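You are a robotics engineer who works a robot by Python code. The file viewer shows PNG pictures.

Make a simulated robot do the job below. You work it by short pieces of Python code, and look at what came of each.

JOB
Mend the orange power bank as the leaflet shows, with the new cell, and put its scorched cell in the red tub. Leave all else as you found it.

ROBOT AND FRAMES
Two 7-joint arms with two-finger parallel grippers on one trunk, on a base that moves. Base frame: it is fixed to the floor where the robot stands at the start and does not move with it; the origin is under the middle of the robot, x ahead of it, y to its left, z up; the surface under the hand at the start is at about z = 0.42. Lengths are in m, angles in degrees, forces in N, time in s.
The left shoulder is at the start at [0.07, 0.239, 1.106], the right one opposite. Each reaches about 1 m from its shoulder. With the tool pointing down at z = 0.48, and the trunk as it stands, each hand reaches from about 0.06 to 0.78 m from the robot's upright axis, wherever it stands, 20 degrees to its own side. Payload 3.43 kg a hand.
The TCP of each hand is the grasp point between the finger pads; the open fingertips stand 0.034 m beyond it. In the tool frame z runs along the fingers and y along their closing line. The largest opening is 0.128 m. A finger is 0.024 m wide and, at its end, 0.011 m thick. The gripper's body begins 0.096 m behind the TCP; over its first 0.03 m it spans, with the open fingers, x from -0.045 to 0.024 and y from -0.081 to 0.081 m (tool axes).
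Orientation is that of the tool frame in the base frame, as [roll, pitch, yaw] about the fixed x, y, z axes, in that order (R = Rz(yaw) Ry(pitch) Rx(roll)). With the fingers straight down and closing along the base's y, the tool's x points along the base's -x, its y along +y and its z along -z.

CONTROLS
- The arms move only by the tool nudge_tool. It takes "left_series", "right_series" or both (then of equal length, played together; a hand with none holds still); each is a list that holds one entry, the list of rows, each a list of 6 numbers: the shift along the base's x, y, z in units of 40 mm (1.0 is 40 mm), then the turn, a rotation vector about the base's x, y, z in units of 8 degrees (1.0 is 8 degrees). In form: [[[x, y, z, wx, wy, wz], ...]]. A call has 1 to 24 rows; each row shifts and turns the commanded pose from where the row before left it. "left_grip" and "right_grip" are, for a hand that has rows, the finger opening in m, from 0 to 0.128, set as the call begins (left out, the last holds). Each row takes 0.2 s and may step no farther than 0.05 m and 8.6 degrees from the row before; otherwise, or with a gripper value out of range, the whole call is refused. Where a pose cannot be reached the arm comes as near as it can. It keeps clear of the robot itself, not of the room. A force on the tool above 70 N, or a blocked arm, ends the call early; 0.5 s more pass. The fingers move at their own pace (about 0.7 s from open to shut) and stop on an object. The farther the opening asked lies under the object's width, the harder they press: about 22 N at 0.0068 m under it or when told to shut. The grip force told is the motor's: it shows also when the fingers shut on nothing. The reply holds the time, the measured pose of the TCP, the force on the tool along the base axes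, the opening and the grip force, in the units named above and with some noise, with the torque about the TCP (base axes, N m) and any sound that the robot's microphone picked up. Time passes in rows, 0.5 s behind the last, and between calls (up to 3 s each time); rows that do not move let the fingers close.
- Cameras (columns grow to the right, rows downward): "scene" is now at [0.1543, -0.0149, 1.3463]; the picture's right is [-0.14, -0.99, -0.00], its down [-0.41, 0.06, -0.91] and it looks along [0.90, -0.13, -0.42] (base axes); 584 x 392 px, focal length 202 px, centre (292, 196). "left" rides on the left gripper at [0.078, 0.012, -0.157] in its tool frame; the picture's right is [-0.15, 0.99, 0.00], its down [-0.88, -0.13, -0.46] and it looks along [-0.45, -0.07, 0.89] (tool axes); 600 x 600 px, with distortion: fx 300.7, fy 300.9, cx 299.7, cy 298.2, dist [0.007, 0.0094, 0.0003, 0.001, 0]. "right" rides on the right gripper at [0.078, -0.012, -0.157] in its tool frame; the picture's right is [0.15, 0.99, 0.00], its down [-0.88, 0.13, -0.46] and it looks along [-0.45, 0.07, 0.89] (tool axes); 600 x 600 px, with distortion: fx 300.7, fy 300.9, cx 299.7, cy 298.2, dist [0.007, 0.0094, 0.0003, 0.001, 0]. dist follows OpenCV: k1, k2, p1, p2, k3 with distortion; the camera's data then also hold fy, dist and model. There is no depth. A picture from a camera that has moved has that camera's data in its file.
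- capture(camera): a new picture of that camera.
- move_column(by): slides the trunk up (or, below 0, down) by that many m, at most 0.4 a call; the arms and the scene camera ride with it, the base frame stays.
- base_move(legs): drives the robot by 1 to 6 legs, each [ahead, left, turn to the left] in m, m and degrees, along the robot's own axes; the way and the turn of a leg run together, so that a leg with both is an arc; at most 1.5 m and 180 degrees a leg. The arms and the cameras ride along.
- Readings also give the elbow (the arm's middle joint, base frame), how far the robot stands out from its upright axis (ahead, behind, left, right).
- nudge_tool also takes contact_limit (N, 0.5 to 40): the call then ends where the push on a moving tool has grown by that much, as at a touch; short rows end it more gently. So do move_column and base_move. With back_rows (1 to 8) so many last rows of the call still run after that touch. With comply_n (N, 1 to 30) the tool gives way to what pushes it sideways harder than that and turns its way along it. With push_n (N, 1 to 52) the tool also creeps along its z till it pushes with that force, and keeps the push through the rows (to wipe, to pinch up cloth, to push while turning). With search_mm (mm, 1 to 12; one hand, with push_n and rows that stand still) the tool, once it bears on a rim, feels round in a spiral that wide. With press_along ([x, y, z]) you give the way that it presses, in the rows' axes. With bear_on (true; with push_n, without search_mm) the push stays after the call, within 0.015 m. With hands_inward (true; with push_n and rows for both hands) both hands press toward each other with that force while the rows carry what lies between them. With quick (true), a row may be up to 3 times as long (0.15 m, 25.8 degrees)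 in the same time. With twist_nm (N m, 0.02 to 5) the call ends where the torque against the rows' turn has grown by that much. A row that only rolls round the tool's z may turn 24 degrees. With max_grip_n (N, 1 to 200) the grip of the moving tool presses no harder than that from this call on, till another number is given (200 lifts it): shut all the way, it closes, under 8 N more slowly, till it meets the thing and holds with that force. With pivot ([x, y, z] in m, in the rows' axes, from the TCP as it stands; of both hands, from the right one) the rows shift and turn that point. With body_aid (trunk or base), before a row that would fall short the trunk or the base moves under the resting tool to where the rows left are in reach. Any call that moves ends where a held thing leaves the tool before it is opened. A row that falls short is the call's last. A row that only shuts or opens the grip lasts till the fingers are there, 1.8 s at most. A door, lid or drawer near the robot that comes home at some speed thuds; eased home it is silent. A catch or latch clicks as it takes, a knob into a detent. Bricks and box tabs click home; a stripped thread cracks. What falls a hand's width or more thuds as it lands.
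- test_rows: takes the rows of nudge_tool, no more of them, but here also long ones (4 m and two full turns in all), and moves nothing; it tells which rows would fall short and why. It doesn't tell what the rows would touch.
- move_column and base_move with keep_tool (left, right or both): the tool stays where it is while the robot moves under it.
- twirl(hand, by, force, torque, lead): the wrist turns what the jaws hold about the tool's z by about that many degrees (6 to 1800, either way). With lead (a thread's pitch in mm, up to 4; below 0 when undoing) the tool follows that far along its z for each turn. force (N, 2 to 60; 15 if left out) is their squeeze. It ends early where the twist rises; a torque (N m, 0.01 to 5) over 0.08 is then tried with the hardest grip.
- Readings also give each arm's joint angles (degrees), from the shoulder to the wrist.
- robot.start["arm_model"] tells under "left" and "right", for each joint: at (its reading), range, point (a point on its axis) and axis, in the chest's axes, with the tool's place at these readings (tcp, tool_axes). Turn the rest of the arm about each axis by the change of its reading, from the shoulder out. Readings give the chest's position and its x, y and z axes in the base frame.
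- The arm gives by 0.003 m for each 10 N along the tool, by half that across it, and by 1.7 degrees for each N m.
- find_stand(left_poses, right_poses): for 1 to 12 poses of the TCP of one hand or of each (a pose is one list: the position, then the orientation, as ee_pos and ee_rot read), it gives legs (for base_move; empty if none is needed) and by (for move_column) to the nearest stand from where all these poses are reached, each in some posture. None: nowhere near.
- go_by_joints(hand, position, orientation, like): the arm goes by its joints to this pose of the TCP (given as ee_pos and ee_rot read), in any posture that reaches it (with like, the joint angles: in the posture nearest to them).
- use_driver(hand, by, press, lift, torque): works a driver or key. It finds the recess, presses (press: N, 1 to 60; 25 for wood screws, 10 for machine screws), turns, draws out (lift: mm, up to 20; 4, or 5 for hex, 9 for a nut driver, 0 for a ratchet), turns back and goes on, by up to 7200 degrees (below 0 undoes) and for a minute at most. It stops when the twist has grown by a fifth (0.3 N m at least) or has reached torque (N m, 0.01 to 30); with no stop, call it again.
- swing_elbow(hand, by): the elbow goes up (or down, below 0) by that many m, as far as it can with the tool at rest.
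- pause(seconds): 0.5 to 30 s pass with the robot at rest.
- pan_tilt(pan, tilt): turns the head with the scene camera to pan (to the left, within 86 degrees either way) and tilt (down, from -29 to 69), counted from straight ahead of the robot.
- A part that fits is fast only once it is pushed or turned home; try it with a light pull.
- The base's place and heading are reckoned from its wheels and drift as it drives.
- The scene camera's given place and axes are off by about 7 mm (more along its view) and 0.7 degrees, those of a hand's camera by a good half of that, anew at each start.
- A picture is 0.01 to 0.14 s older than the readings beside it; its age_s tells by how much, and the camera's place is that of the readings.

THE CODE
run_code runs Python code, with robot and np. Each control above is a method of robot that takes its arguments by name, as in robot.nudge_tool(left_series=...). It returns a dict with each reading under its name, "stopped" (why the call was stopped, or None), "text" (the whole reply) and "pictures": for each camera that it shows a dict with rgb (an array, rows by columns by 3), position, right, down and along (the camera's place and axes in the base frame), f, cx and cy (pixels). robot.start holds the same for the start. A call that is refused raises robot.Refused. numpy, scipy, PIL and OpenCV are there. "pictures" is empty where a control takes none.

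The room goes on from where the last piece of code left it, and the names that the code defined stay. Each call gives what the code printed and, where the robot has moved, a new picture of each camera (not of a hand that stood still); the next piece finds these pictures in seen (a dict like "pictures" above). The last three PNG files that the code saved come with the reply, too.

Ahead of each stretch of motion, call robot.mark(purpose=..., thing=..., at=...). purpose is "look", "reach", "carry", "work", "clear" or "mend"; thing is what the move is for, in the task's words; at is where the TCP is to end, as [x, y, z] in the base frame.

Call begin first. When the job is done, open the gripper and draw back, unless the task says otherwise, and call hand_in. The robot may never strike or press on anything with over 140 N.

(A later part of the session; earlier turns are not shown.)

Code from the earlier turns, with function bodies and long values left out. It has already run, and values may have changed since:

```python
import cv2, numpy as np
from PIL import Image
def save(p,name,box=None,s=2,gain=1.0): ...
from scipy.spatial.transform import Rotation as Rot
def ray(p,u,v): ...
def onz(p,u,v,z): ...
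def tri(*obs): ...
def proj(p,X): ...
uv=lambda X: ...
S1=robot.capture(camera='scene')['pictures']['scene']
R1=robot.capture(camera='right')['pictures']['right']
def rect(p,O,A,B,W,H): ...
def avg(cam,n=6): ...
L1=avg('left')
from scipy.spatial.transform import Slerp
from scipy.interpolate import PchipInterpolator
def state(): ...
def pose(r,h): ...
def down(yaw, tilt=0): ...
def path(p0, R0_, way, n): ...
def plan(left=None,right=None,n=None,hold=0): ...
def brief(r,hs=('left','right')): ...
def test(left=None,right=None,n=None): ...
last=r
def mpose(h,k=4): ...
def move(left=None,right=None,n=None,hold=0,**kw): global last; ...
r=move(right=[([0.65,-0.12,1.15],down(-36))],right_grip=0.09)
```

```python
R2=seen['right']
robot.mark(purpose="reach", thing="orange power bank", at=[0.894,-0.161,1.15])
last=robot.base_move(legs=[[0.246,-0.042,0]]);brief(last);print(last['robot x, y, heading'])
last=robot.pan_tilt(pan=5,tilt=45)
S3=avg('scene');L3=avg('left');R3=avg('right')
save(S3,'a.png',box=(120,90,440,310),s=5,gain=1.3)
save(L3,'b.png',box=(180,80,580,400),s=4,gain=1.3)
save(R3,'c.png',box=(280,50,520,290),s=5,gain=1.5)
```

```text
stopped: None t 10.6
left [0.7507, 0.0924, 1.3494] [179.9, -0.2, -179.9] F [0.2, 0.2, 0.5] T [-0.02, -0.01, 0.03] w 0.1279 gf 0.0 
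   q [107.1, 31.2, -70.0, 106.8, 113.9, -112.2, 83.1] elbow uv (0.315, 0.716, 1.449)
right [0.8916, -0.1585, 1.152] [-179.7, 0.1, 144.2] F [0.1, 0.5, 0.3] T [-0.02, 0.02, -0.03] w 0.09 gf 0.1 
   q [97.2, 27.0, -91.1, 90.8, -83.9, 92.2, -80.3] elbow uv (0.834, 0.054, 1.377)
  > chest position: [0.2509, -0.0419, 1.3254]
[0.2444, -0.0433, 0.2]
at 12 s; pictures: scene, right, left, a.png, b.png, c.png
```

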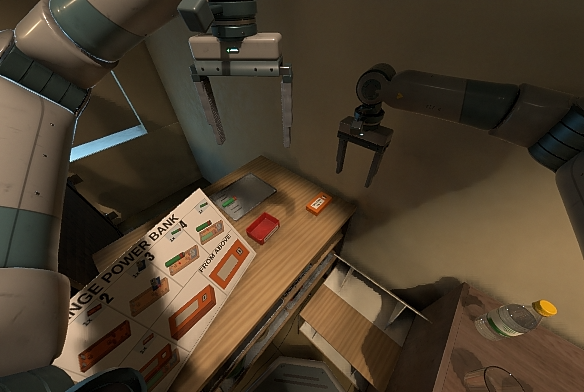

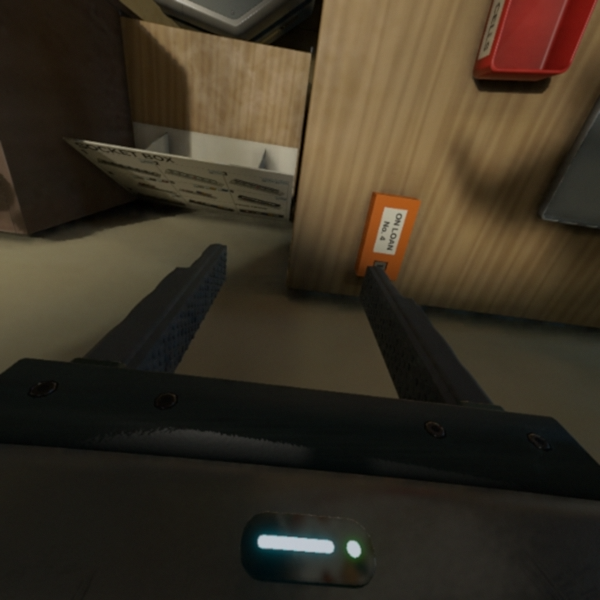

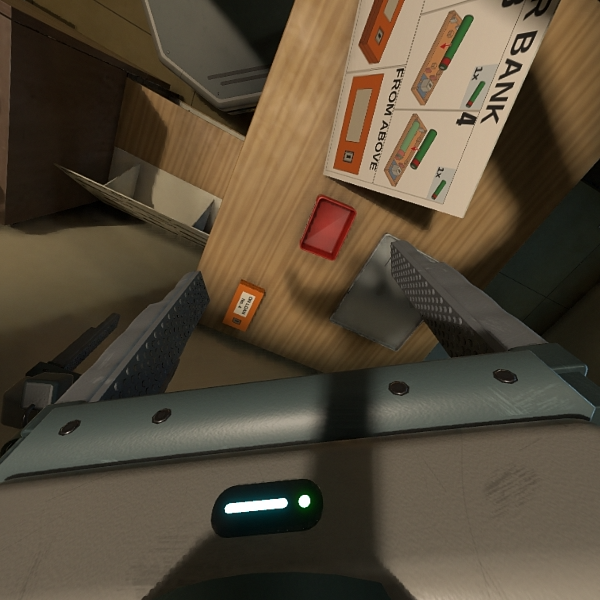

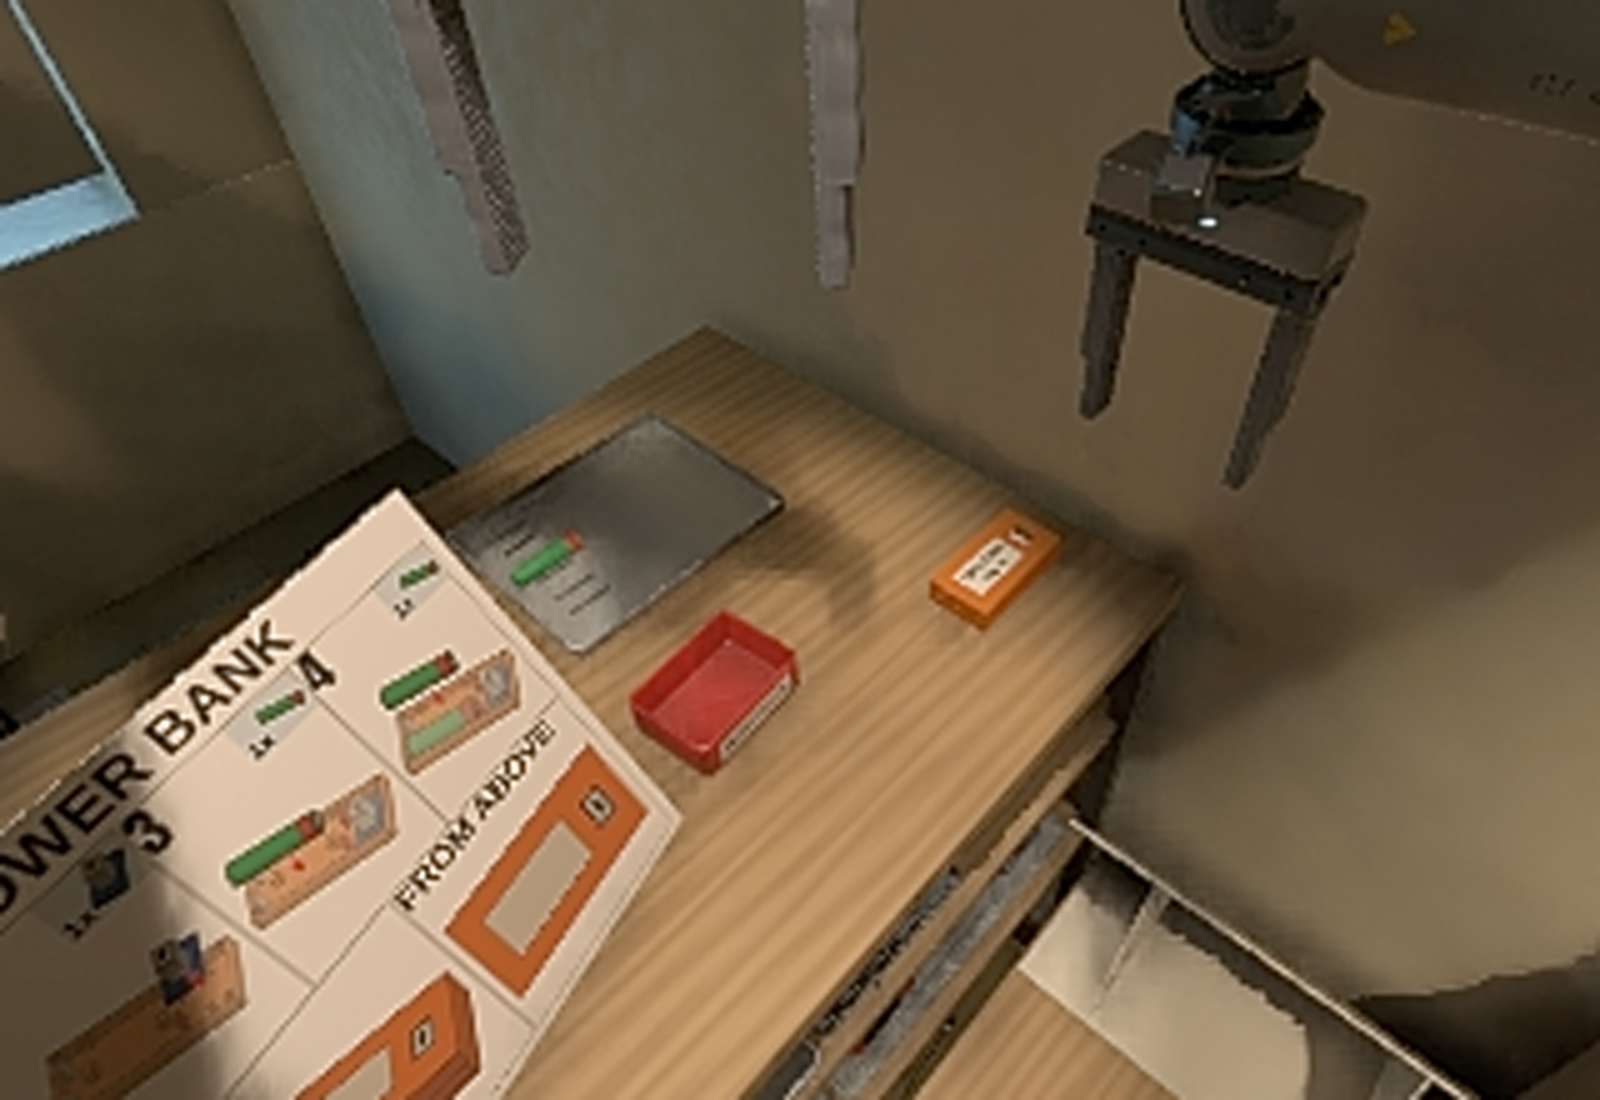

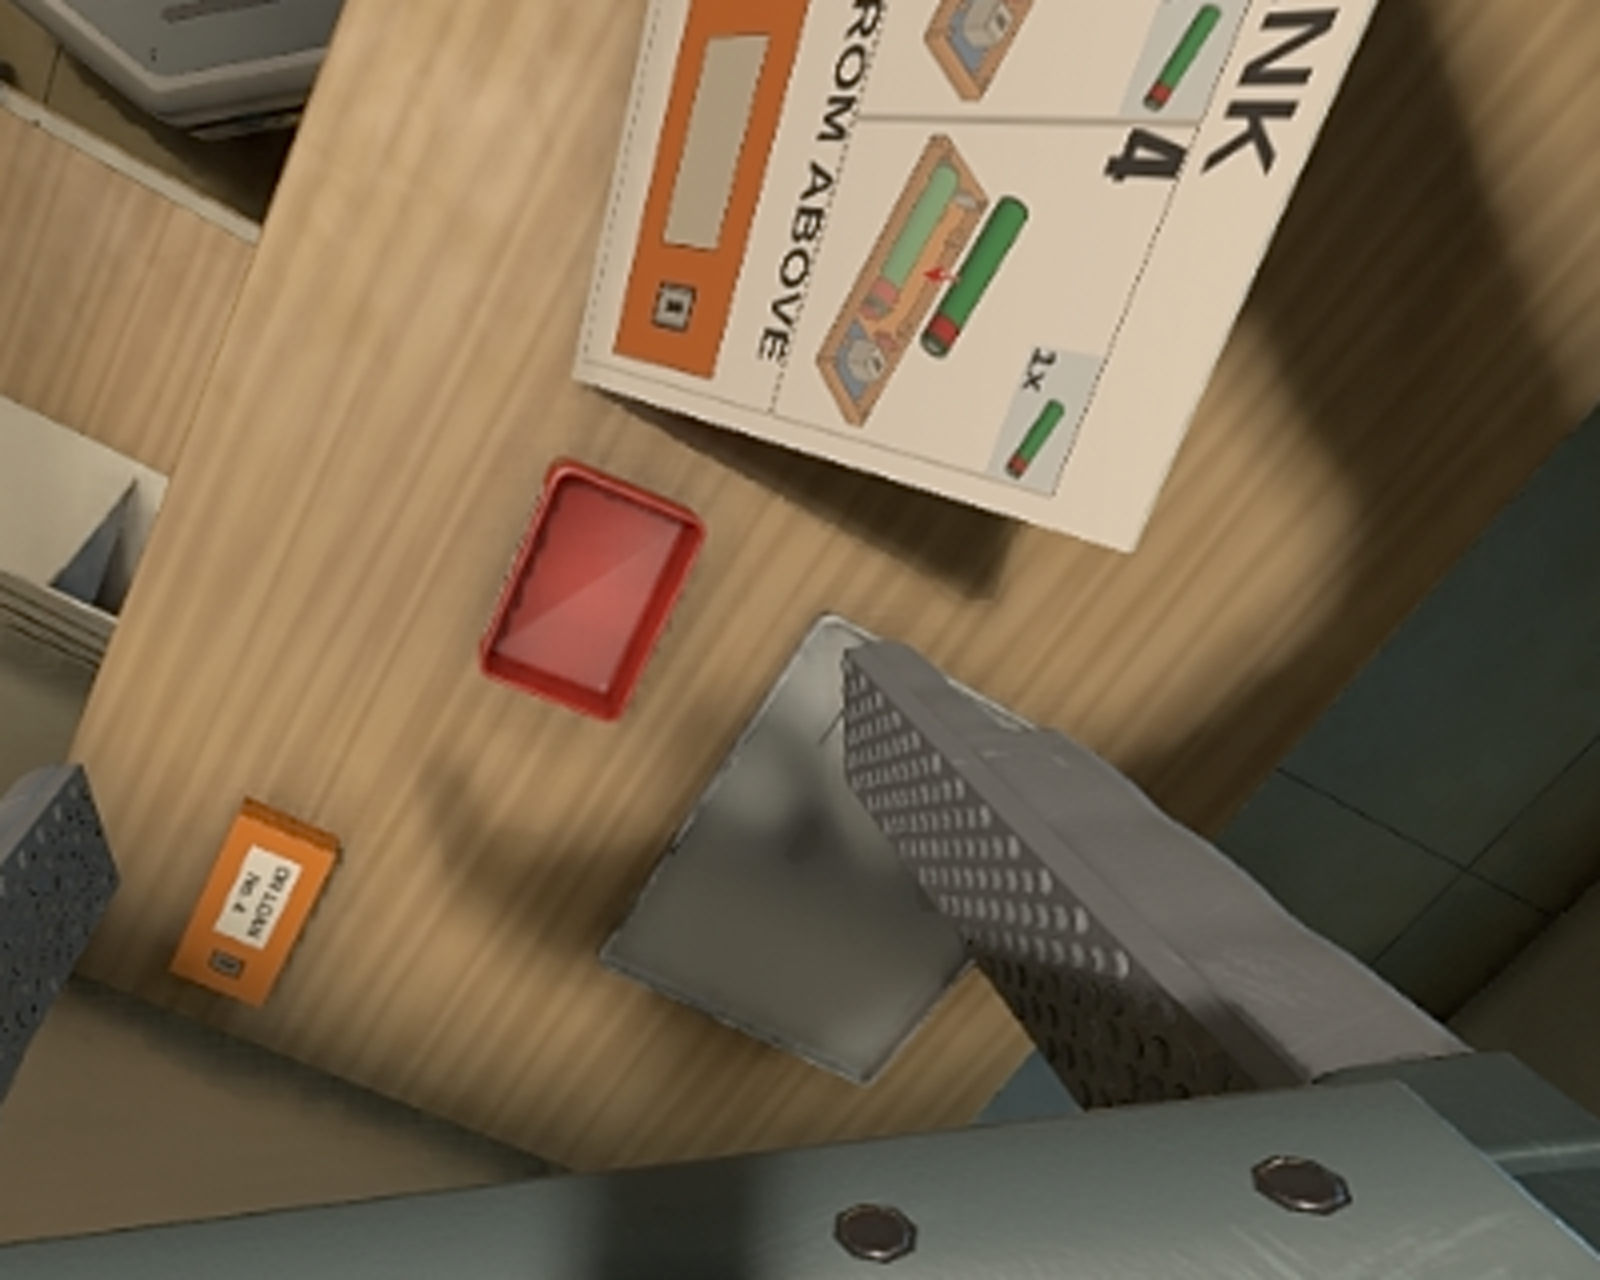

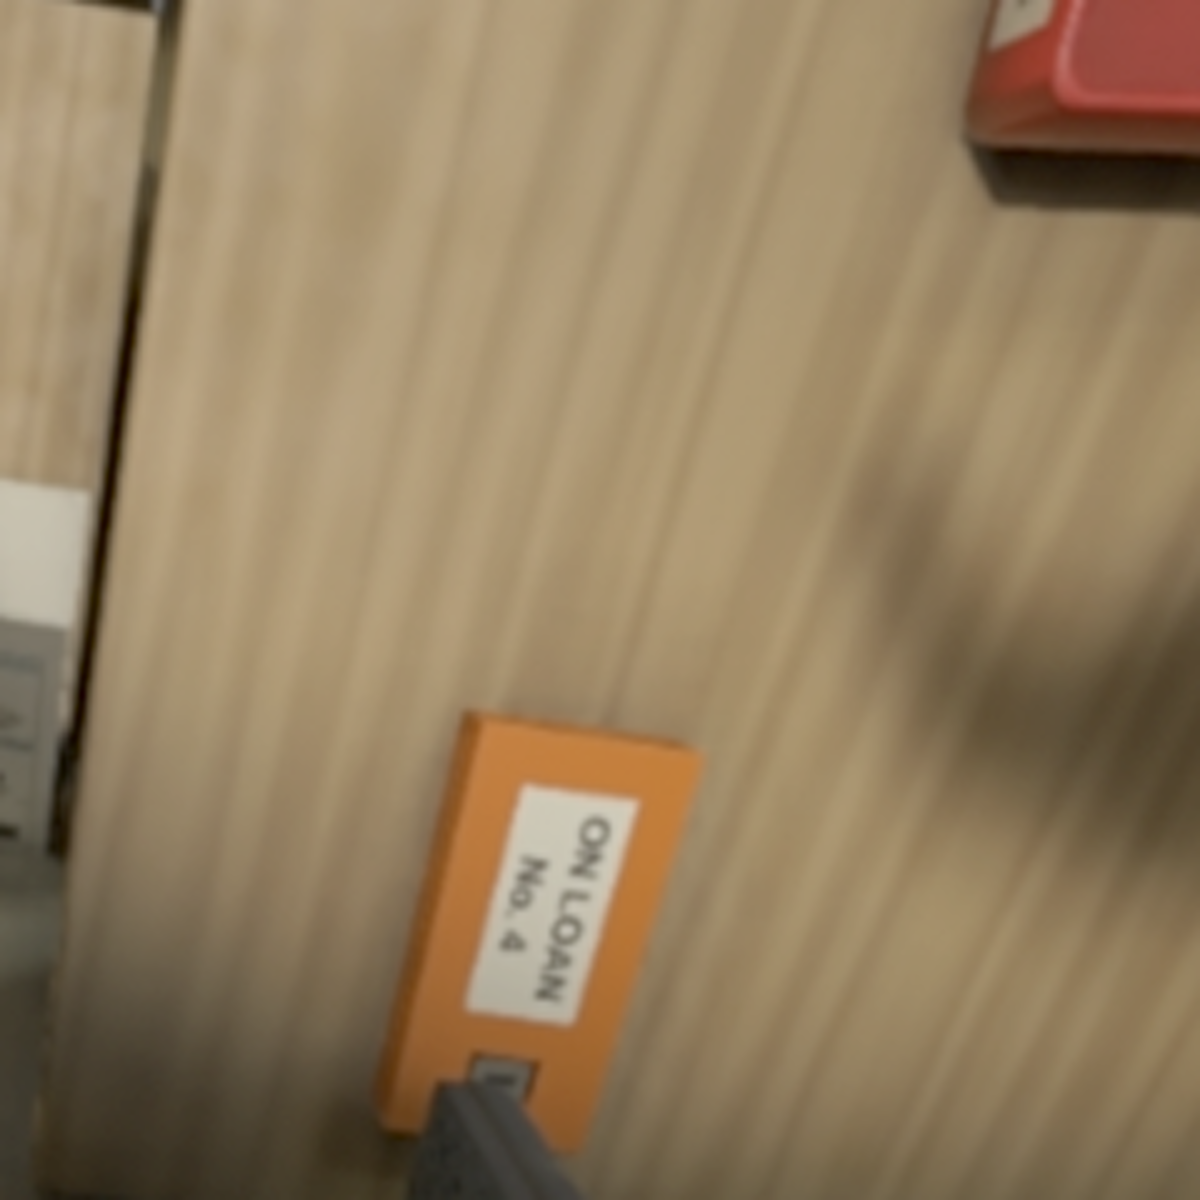

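```python
cR=lambda x,y:(R3,280+(x+.5)/5-.5,50+(y+.5)/5-.5)
cL=lambda x,y:(L3,180+(x+.5)/4-.5,80+(y+.5)/4-.5)
cS=lambda x,y:(S3,120+(x+.5)/5-.5,90+(y+.5)/5-.5)
def T(n,*o):
    X,e=tri(*o);print(n,X,uv(X),e);return X
T('lab1',cR(523,784),cL(254,844));T('lab2',cR(639,799),cL(307,868));T('lab3',cR(573,1026),cL(266,953));T('lab4',cR(466,1010),cL(214,929))
T('top nr',cR(486,720),cL(246,812),cS(985,611));T('top nl',cR(703,753),cL(334,851),cS(930,585));T('top fl',cR(583,1153),cL(260,1007),cS(1007,508))
T('bot nr',cR(465,709),cL(246,797),cS(982,630))
T('tub',cR(1055,105),cL(479,672),cS(798,650))
T('tray',(R3,541,218),cL(600,962),cS(786,503))
T('leafTR',cL(1133,553),cS(396,488))
T('leafBR',cL(573,378),cS(682,818),(R2,513.5,166))
# finger outline in tool frame: pad plane y=+-w/2
def toolpt(p,r,h,u,v,y):
    P,R=pose(r,h);o,d=ray(p,u,v);o=R.inv().apply(o-P);d=R.inv().apply(d);return o+d*(y-o[1])/d[1]
save(L3,'a.png',box=(370,220,540,380),s=8,gain=1.4)
save(L3,'b.png',box=(70,250,240,410),s=8,gain=1.6)
save(L3,'c.png',box=(0,300,140,430),s=8,gain=1.8)
```

```text
lab1 [ 0.9365 -0.0606  0.9081] (0.795, 0.499, 0.908) [0.001, 0.001]
lab2 [ 0.9545 -0.035   0.908 ] (0.795, 0.53, 0.908) [0.0003, 0.0003]
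lab3 [ 1.0059 -0.0703  0.9065] (0.857, 0.531, 0.906) [0.0006, 0.0006]
lab4 [ 0.9862 -0.0955  0.9081] (0.856, 0.499, 0.908) [0.0015, 0.0015]
top nr [ 0.9163 -0.0702  0.9146] (0.784, 0.479, 0.915) [0.0061, 0.011, 0.0167]
top nl [ 0.9471 -0.0262  0.9118] (0.783, 0.533, 0.912) [0.0083, 0.0088, 0.0159]
top fl [ 1.0386 -0.0893  0.9147] (0.895, 0.535, 0.915) [0.0081, 0.0093, 0.0167]
bot nr [ 0.9156 -0.0715  0.8934] (0.784, 0.478, 0.893) [0.0066, 0.0087, 0.0147]
tub [0.8525 0.0678 0.9339] (0.652, 0.554, 0.934) [0.0054, 0.0098, 0.0137]
tray [1.0423 0.1082 0.906 ] (0.782, 0.697, 0.906) [0.0068, 0.012, 0.0172]
leafTR [0.7757 0.2684 1.1538] (0.472, 0.671, 1.154) [0.0095, 0.0095]
leafBR [0.7235 0.1314 0.9055] (0.51, 0.53, 0.905) [0.0079, 0.013, 0.0064]
at 12 s; pictures: a.png, b.png, c.png
```

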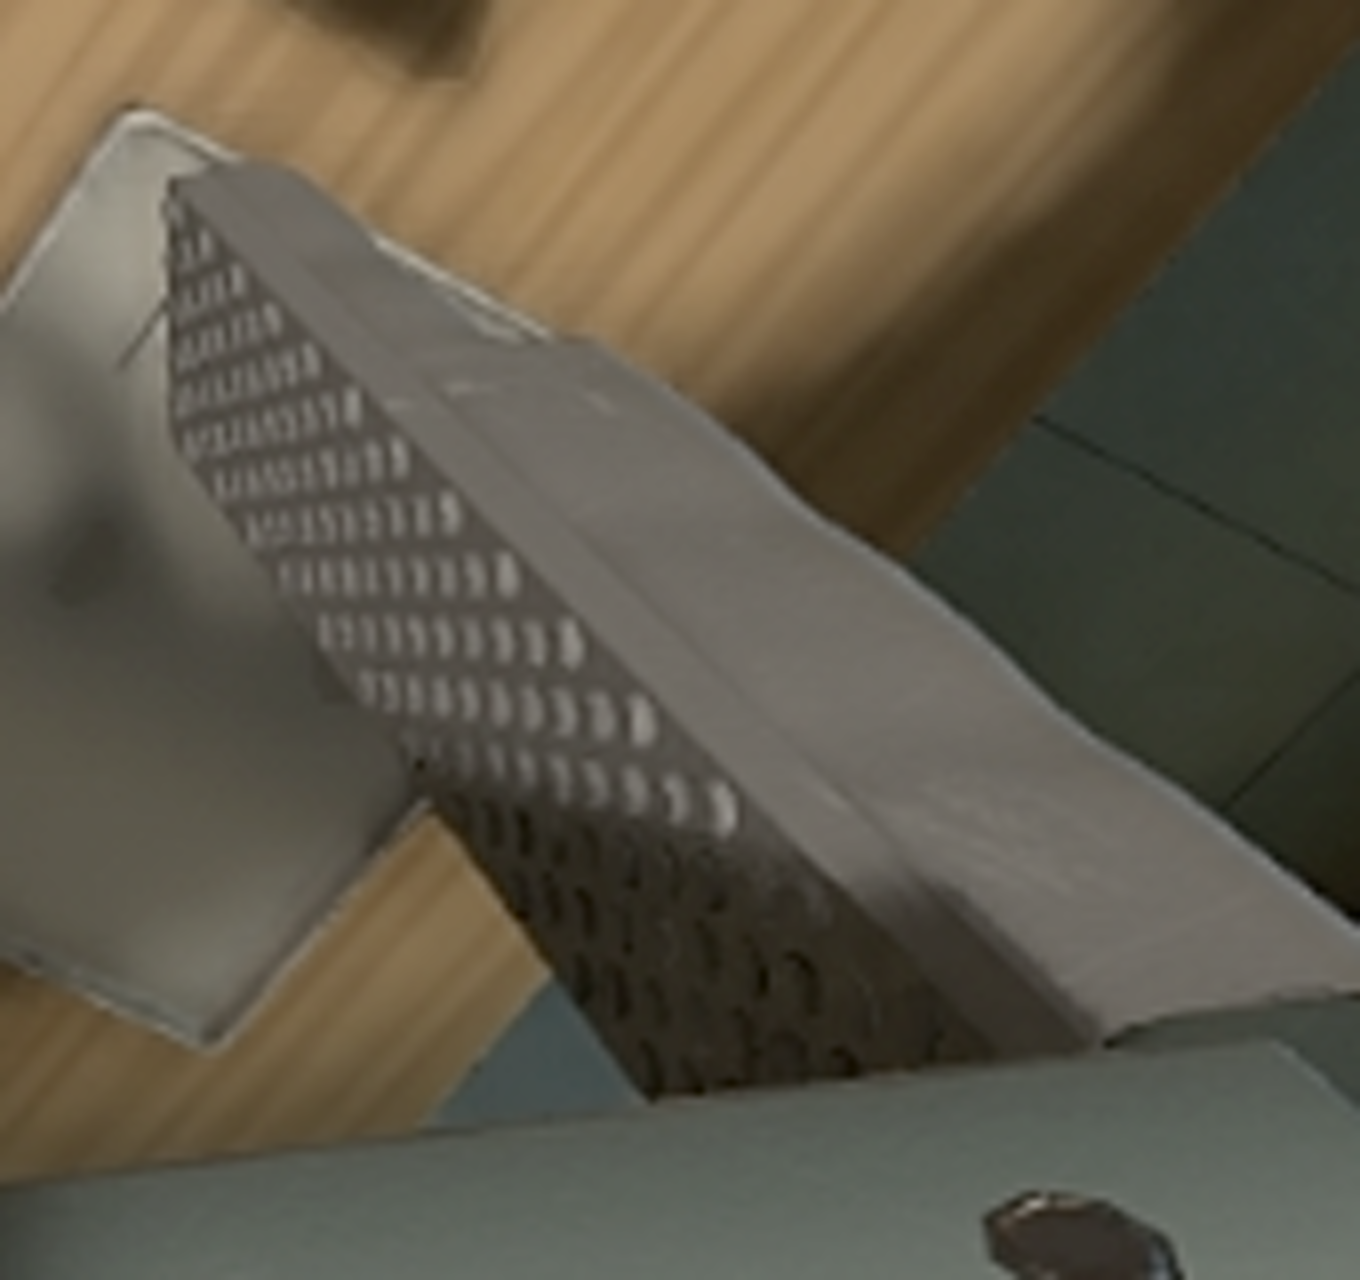

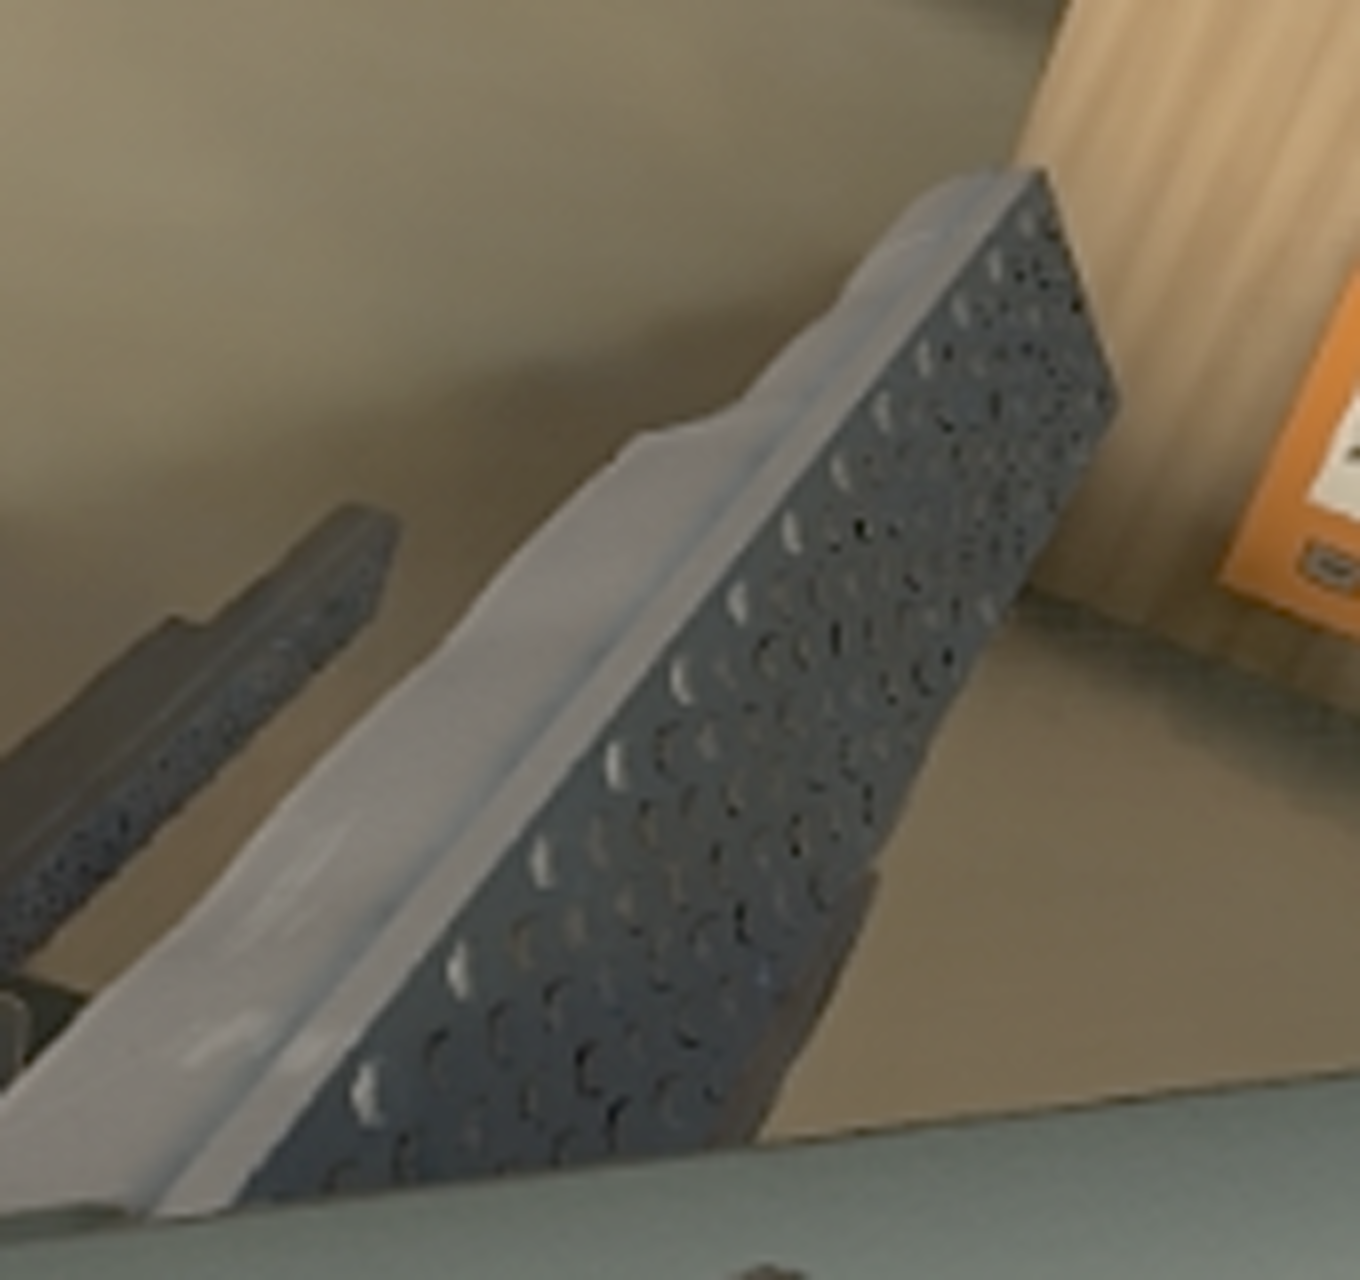

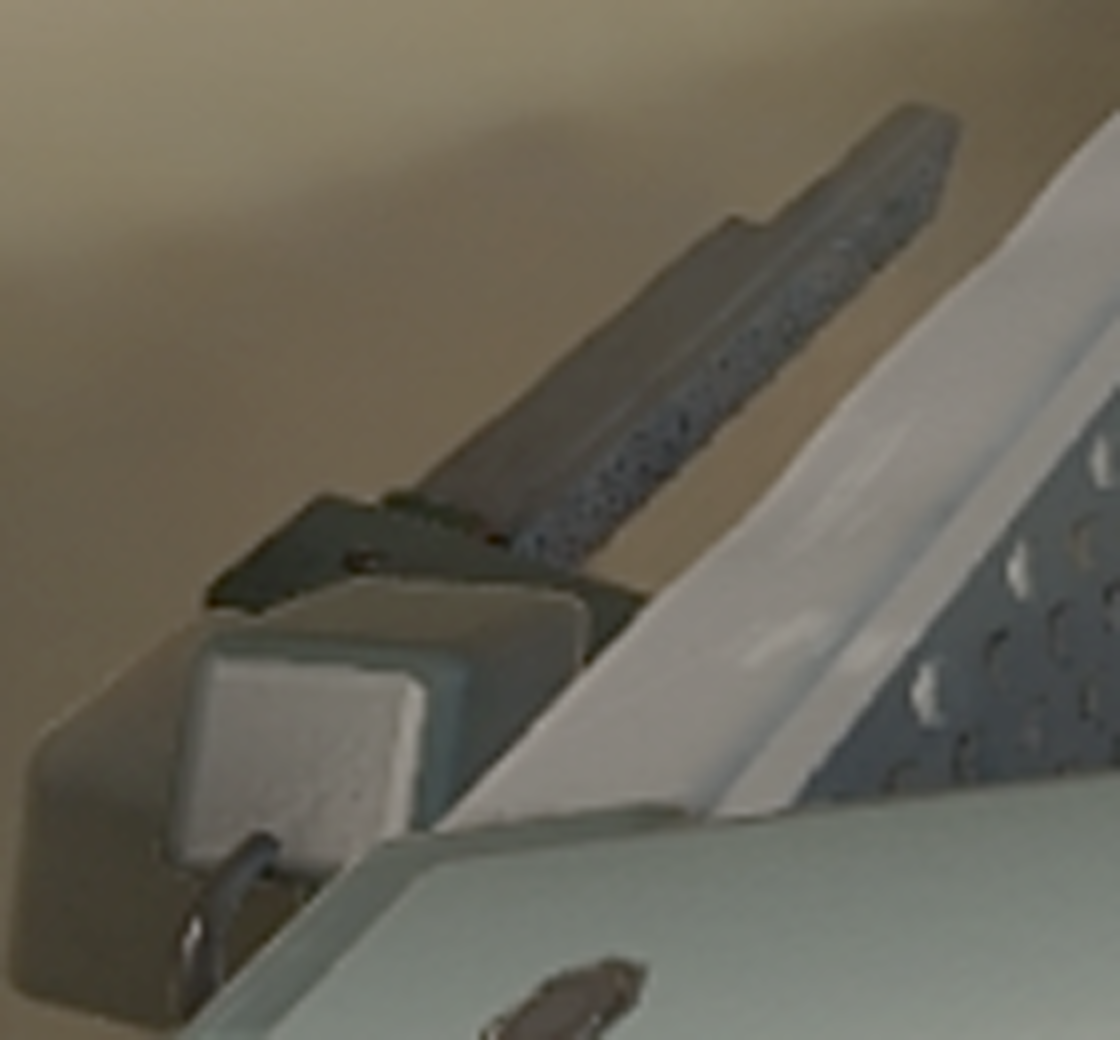

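```python
NOM={}
for h,sg in (('left',1),('right',-1)):
    ps=[(robot.start['pictures'][h],robot.start),({'left':L3,'right':R3}[h],last)]
    Ms=[];ts=[]
    for p,r_ in ps:
        P,R=pose(r_,h);ts.append(R.inv().apply(p['position']-P));Ms.append(R.inv().apply([p['right'],p['down'],p['along']]).T)
    print(h,ts,Ms)
    NOM[h]=(np.mean(ts,0),Rot.from_matrix(Ms).mean())
def toolcam(p,h,M=None):
    t,R=(M or NOM)[h];m=R.as_matrix();q=dict(p);q.update(position=t,right=m[:,0],down=m[:,1],along=m[:,2]);return q
def overlay(p,name,box,s,lines=(),pts=(),gain=1.5,ret=False):
    im=p['rgb'][box[1]:box[3],box[0]:box[2]]
    im=np.clip(255*(im/255.)**(1/gain),0,255).astype(np.uint8)
    im=cv2.resize(im,None,fx=s,fy=s,interpolation=cv2.INTER_CUBIC)
    f=lambda X:(((proj(p,np.array(X,float))-box[:2]+.5)*s-.5)*16).round().astype(np.int32)
    for l in lines: cv2.polylines(im,[f(l)],False,(0,255,255),1,cv2.LINE_AA,4)
    for X in pts: cv2.circle(im,tuple(map(int,f(X)[0])),48,(0,0,255),1,cv2.LINE_AA,4)
    if ret: return im
    Image.fromarray(im).save(name)
def pads(w): return [[[0.012,y,-0.06],[0.012,y,0.034],[-0.012,y,0.034],[-0.012,y,-0.03]] for y in (w/2,-w/2)]
overlay(toolcam(R1,'right'),'a.png',(60,220,520,420),4,pads(0.1279),gain=2)
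overlay(toolcam(R3,'right'),'b.png',(60,220,520,420),4,pads(0.09),gain=2)
overlay(toolcam(L3,'left'),'c.png',(60,220,520,420),4,pads(0.1279))
```

```text
left [array([ 0.0788,  0.012 , -0.1559]), array([ 0.0783,  0.0114, -0.1566])] [array([[-0.147 , -0.8809, -0.45  ],
       [ 0.9891, -0.1304, -0.0676],
       [ 0.0009, -0.4551,  0.8905]]), array([[-0.1454, -0.8815, -0.4493],
       [ 0.9893, -0.129 , -0.0672],
       [ 0.0013, -0.4543,  0.8909]])]
right [array([ 0.0769, -0.0103, -0.1573]), array([ 0.0776, -0.0107, -0.1567])] [array([[ 0.1464, -0.88  , -0.4517],
       [ 0.9892,  0.1307,  0.0659],
       [ 0.0011, -0.4566,  0.8897]]), array([[ 0.147 , -0.8805, -0.4508],
       [ 0.9891,  0.1292,  0.0699],
       [-0.0033, -0.4562,  0.8899]])]
at 12 s; pictures: a.png, b.png, c.png
```

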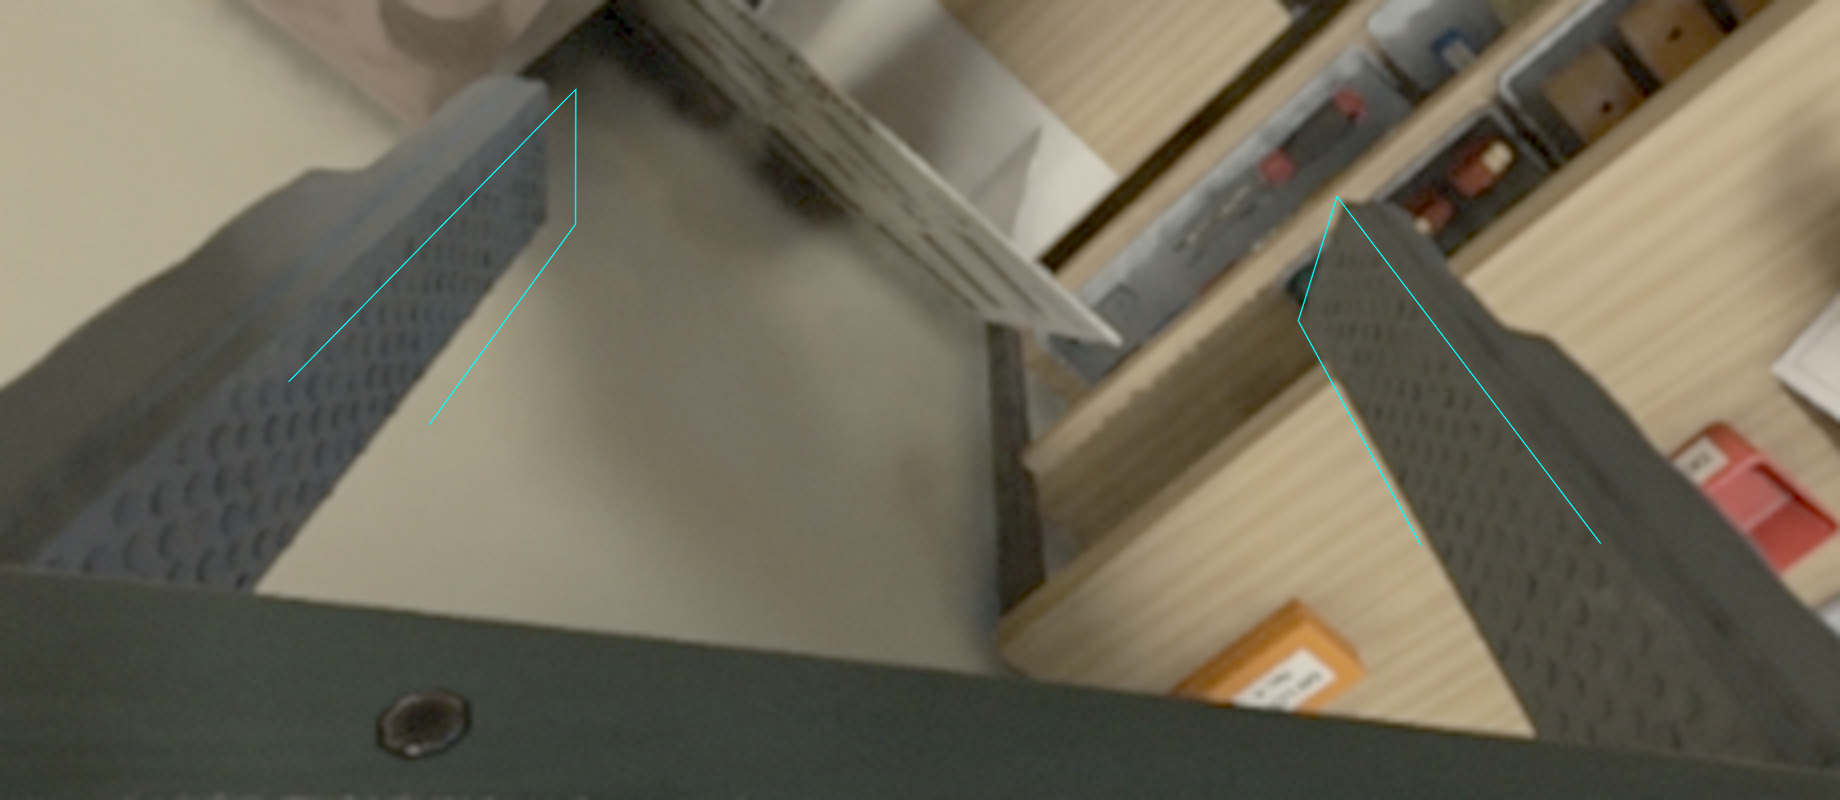

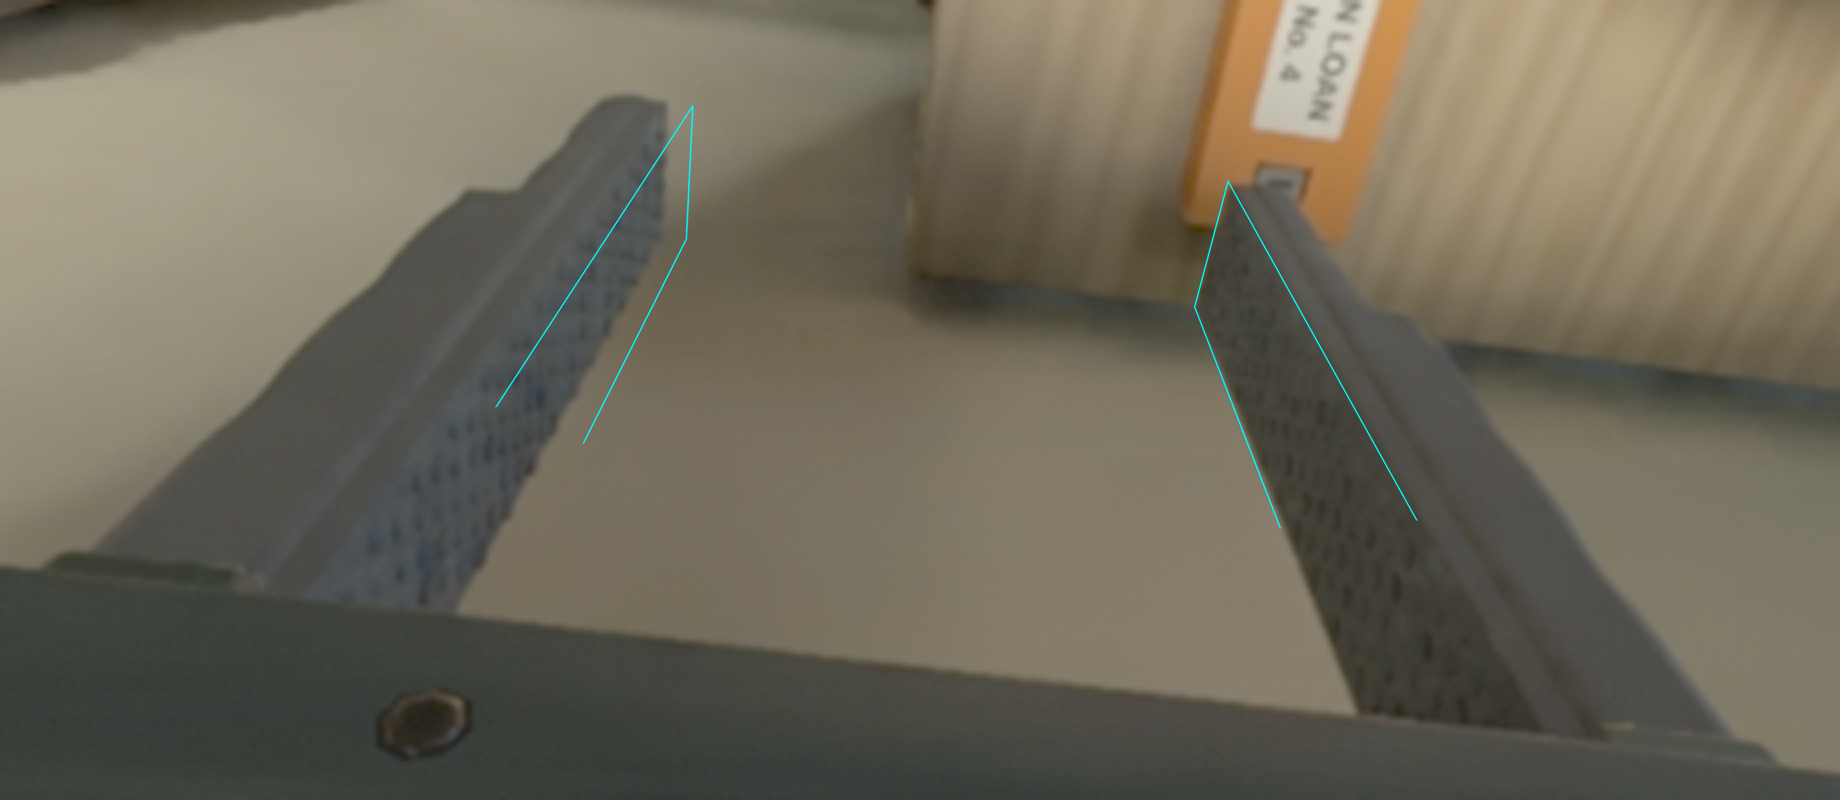

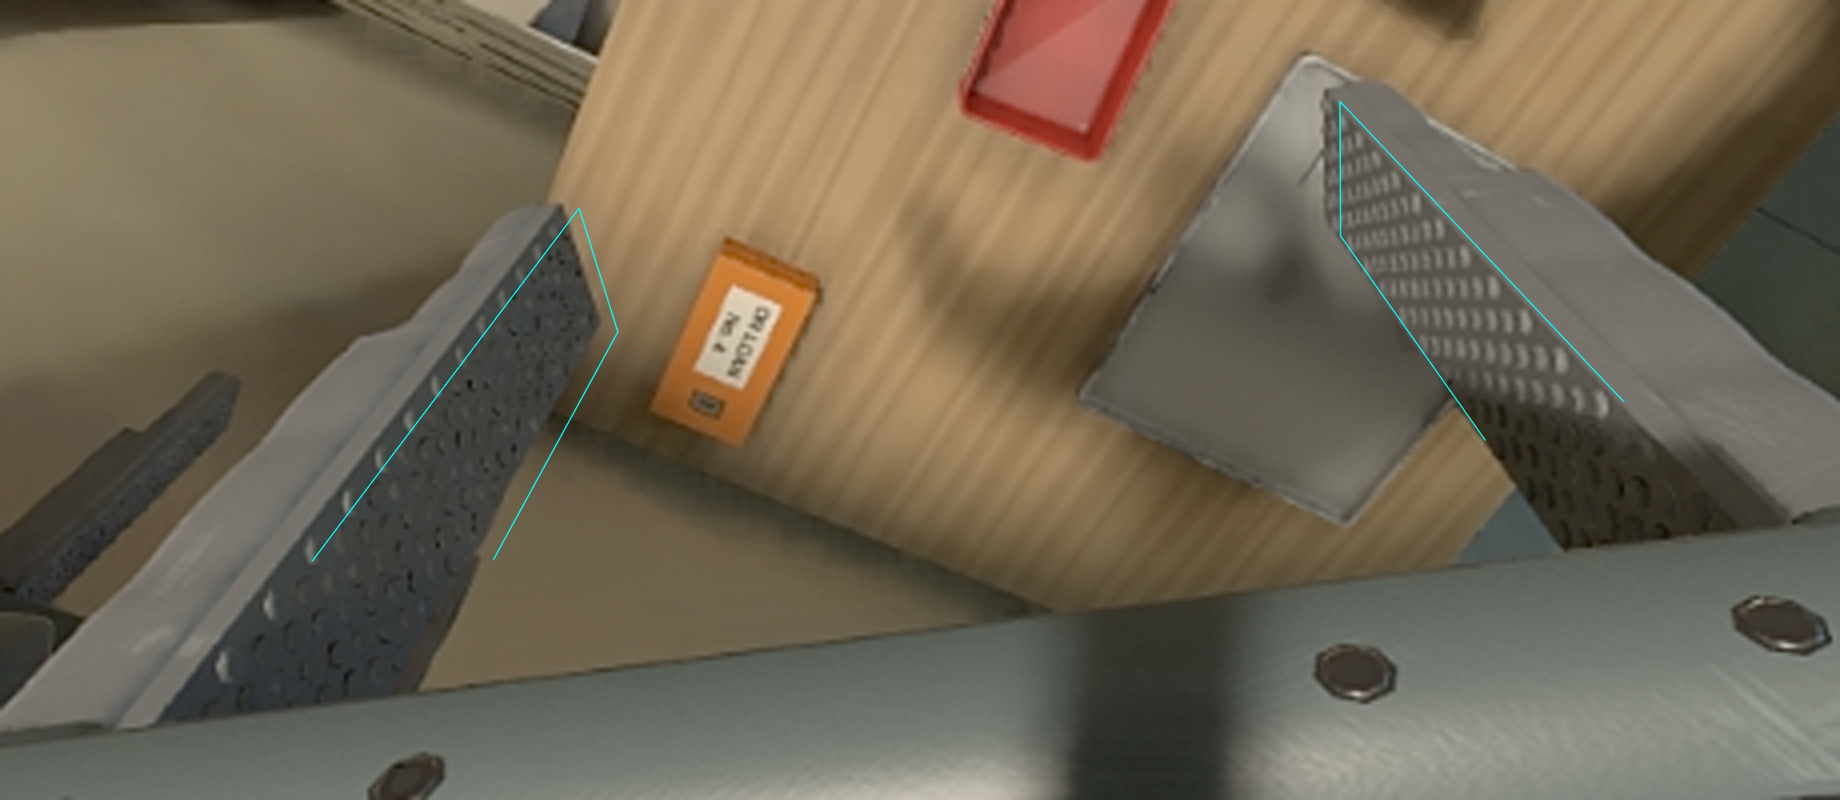

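```python
from scipy.optimize import least_squares
from scipy.ndimage import map_coordinates,gaussian_filter
for h,sg in (('left',1),('right',-1)):
    a=np.radians(27.1);Rz=Rot.from_euler('z',sg*8.45,degrees=True)
    m=np.array([[0,1,0],[-np.cos(a),0,-np.sin(a)],[-np.sin(a),0,np.cos(a)]]).T
    NOM[h]=(Rz.apply([0.0788,0,-0.1568]),Rz*Rot.from_matrix(m))
def mount(h,d): return (NOM[h][0]+d[:3]*1e-3,Rot.from_rotvec(d[3:6],degrees=True)*NOM[h][1])
c4=lambda x,y:(60+(x+.5)/4-.5,220+(y+.5)/4-.5)
def edgepts(p,a,b,n=20,rng=2.5,sig=0.6):
    a=np.array(a,float);b=np.array(b,float);t=(b-a)/np.linalg.norm(b-a);nn=np.array([-t[1],t[0]])
    im=p['rgb'].astype(float);out=[];s=np.arange(-rng-1,rng+1.01,0.1)
    for f in np.linspace(0.12,0.88,n):
        c=a+(b-a)*f
        prof=np.mean([[map_coordinates(im[...,k],[(c[1]+o*t[1]+s*nn[1]),(c[0]+o*t[0]+s*nn[0])],order=1) for k in range(3)] for o in (-1.5,-.75,0,.75,1.5)],0)
        g=np.linalg.norm(gaussian_filter(prof,(0,sig*10),order=(0,1),mode='nearest'),axis=0)[10:-10]
        out.append(c+s[10:-10][g.argmax()]*nn)
    return np.array(out)
E=[] # hand, pts, 3D line
def addpad(h,p,y,near,far,farend,nearend):
    E.append((h,edgepts(p,c4(*near),c4(*far),10,2),[[.012,y,.034],[-.012,y,.034]]))
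    E.append((h,edgepts(p,c4(*far),c4(*farend),20,2),[[-.012,y,.034],[-.012,y,-.03]]))
    if nearend: E.append((h,edgepts(p,c4(*near),c4(*nearend),20,2),[[.012,y,.034],[.012,y,-.07]]))
    PT.append((h,c4(*near),[.012,y,.034]))
PT=[]
addpad('right',R1,-.06395,(546,85),(546,222),(255,590),(35,565))
addpad('right',R1,.06395,(1342,201),(1303,326),(1535,735),None)
addpad('right',R3,-.045,(667,103),(661,240),(455,610),(305,597))
addpad('right',R3,.045,(1231,185),(1196,312),(1360,712),(1540,730))
addpad('left',L3,-.06395,(561,204),(600,322),(420,688),(155,725))
addpad('left',L3,.06395,(1325,90),(1326,222),(1565,550),(1738,527))
def blob(p,u,v,r=22):
    g=cv2.GaussianBlur(p['rgb'].astype(np.float32),(0,0),.7)
    return (u,v)
SC={'right':[(43,389),c4(424,724),(435.2,429.8),(538.8,441)],'left':[(69.5,427.3),c4(406,781),c4(1356,672),c4(1781,624)]}
def res(x):
    M={'left':mount('left',x[:6]),'right':mount('right',x[6:12])};out=[]
    cam={h:toolcam(L3,h,M) for h in M}
    for h,pts,l in E:
        a,b=proj(cam[h],np.array(l));t=(b-a)/np.linalg.norm(b-a)
        out+=list(((pts-a)@[-t[1],t[0]])/0.7)
    for h,q,X in PT: out+=list((proj(cam[h],X)[0]-q)/0.5)
    sx,sz,y1,y2=x[12:16]*1e-3
    for h in SC: out+=list(((proj(cam[h],[[sx,y,sz] for y in (-y2,-y1,y1,y2)])-SC[h])/0.6).ravel())
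    out+=list(x[:12]/np.array([3,3,4,.4,.4,.4]*2))
    return np.array(out)
s=least_squares(res,np.r_[np.zeros(12),24,-105,30,60],loss='soft_l1')
print(s.x,np.sqrt(np.mean(s.fun**2)));print(np.sqrt(np.diag(np.linalg.inv(s.jac.T@s.jac))));print(s.fun[-40:])
calx=s.x.copy();res_f=res
CAL={'left':mount('left',s.x[:6]),'right':mount('right',s.x[6:12])}
def toolpose(p,h):
    Rc=Rot.from_matrix(np.array([p['right'],p['down'],p['along']]).T);R=Rc*NOM[h][1].inv();return p['position']-R.apply(NOM[h][0]),R
def fix(p,h,C=None):
    P,R=toolpose(p,h);t,Rm=(C or CAL)[h];m=(R*Rm).as_matrix();q=dict(p);q.update(position=P+R.apply(t),right=m[:,0],down=m[:,1],along=m[:,2]);return q
fR=lambda *a:(fix(R3,'right'),)+cR(*a)[1:];fL=lambda *a:(fix(L3,'left'),)+cL(*a)[1:]
T('lab1',fR(523,784),fL(254,844));T('lab2',fR(639,799),fL(307,868));T('lab3',fR(573,1026),fL(266,953));T('lab4',fR(466,1010),fL(214,929))
T('top nr',fR(486,720),fL(246,812));T('top nl',fR(703,753),fL(334,851));T('top fl',fR(583,1153),fL(260,1007))
T('bot nr',fR(465,709),fL(246,797))
```

```text
[  -1.1074    1.7888    0.671    -0.3221   -0.0722    0.3242   -4.1764
    3.242     8.1813   -0.1459   -0.1422    0.0873   23.8115 -103.7226
   28.5384   51.9192] 1.2837940272787005
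[0.2232 0.3452 0.2535 0.0707 0.1118 0.1096 0.2066 0.2244 0.2437 0.0486
 0.1072 0.0844 0.6532 0.6322 0.3685 0.6672]
[-0.5306 -3.0139  0.8924 -5.1939  0.4966 -3.3727 -0.6533 -5.129  -0.1798
 -0.9688 -0.8995 -1.0465 -0.9768  0.1101 -1.0722  0.2196 -0.1392 -1.4675
  0.3198 -0.5286  0.2696 -0.0628  0.4388  1.4302 -0.3234  0.0224 -1.3631
  0.1408 -0.3691  0.5963  0.1678 -0.8053 -0.1805  0.8105 -1.3921  1.0807
  2.0453 -0.3648 -0.3555  0.2183]
lab1 [ 0.9437 -0.0599  0.8951] (0.8, 0.503, 0.895) [0.0021, 0.0021]
lab2 [ 0.9622 -0.034   0.8952] (0.8, 0.535, 0.895) [0.0013, 0.0013]
lab3 [ 1.0134 -0.0699  0.8952] (0.863, 0.536, 0.895) [0.0015, 0.0015]
lab4 [ 0.9933 -0.0953  0.8967] (0.861, 0.504, 0.897) [0.0026, 0.0026]
top nr [ 0.9264 -0.0616  0.8878] (0.787, 0.492, 0.888) [0.0017, 0.0017]
top nl [ 0.9566 -0.0164  0.8947] (0.785, 0.546, 0.895) [0.0034, 0.0034]
top fl [ 1.0481 -0.0809  0.9   ] (0.897, 0.547, 0.9) [0.0027, 0.0027]
bot nr [ 0.9244 -0.0635  0.8719] (0.787, 0.489, 0.872) [0.0023, 0.0023]
at 12 s; pictures: none, as the robot has not moved
```

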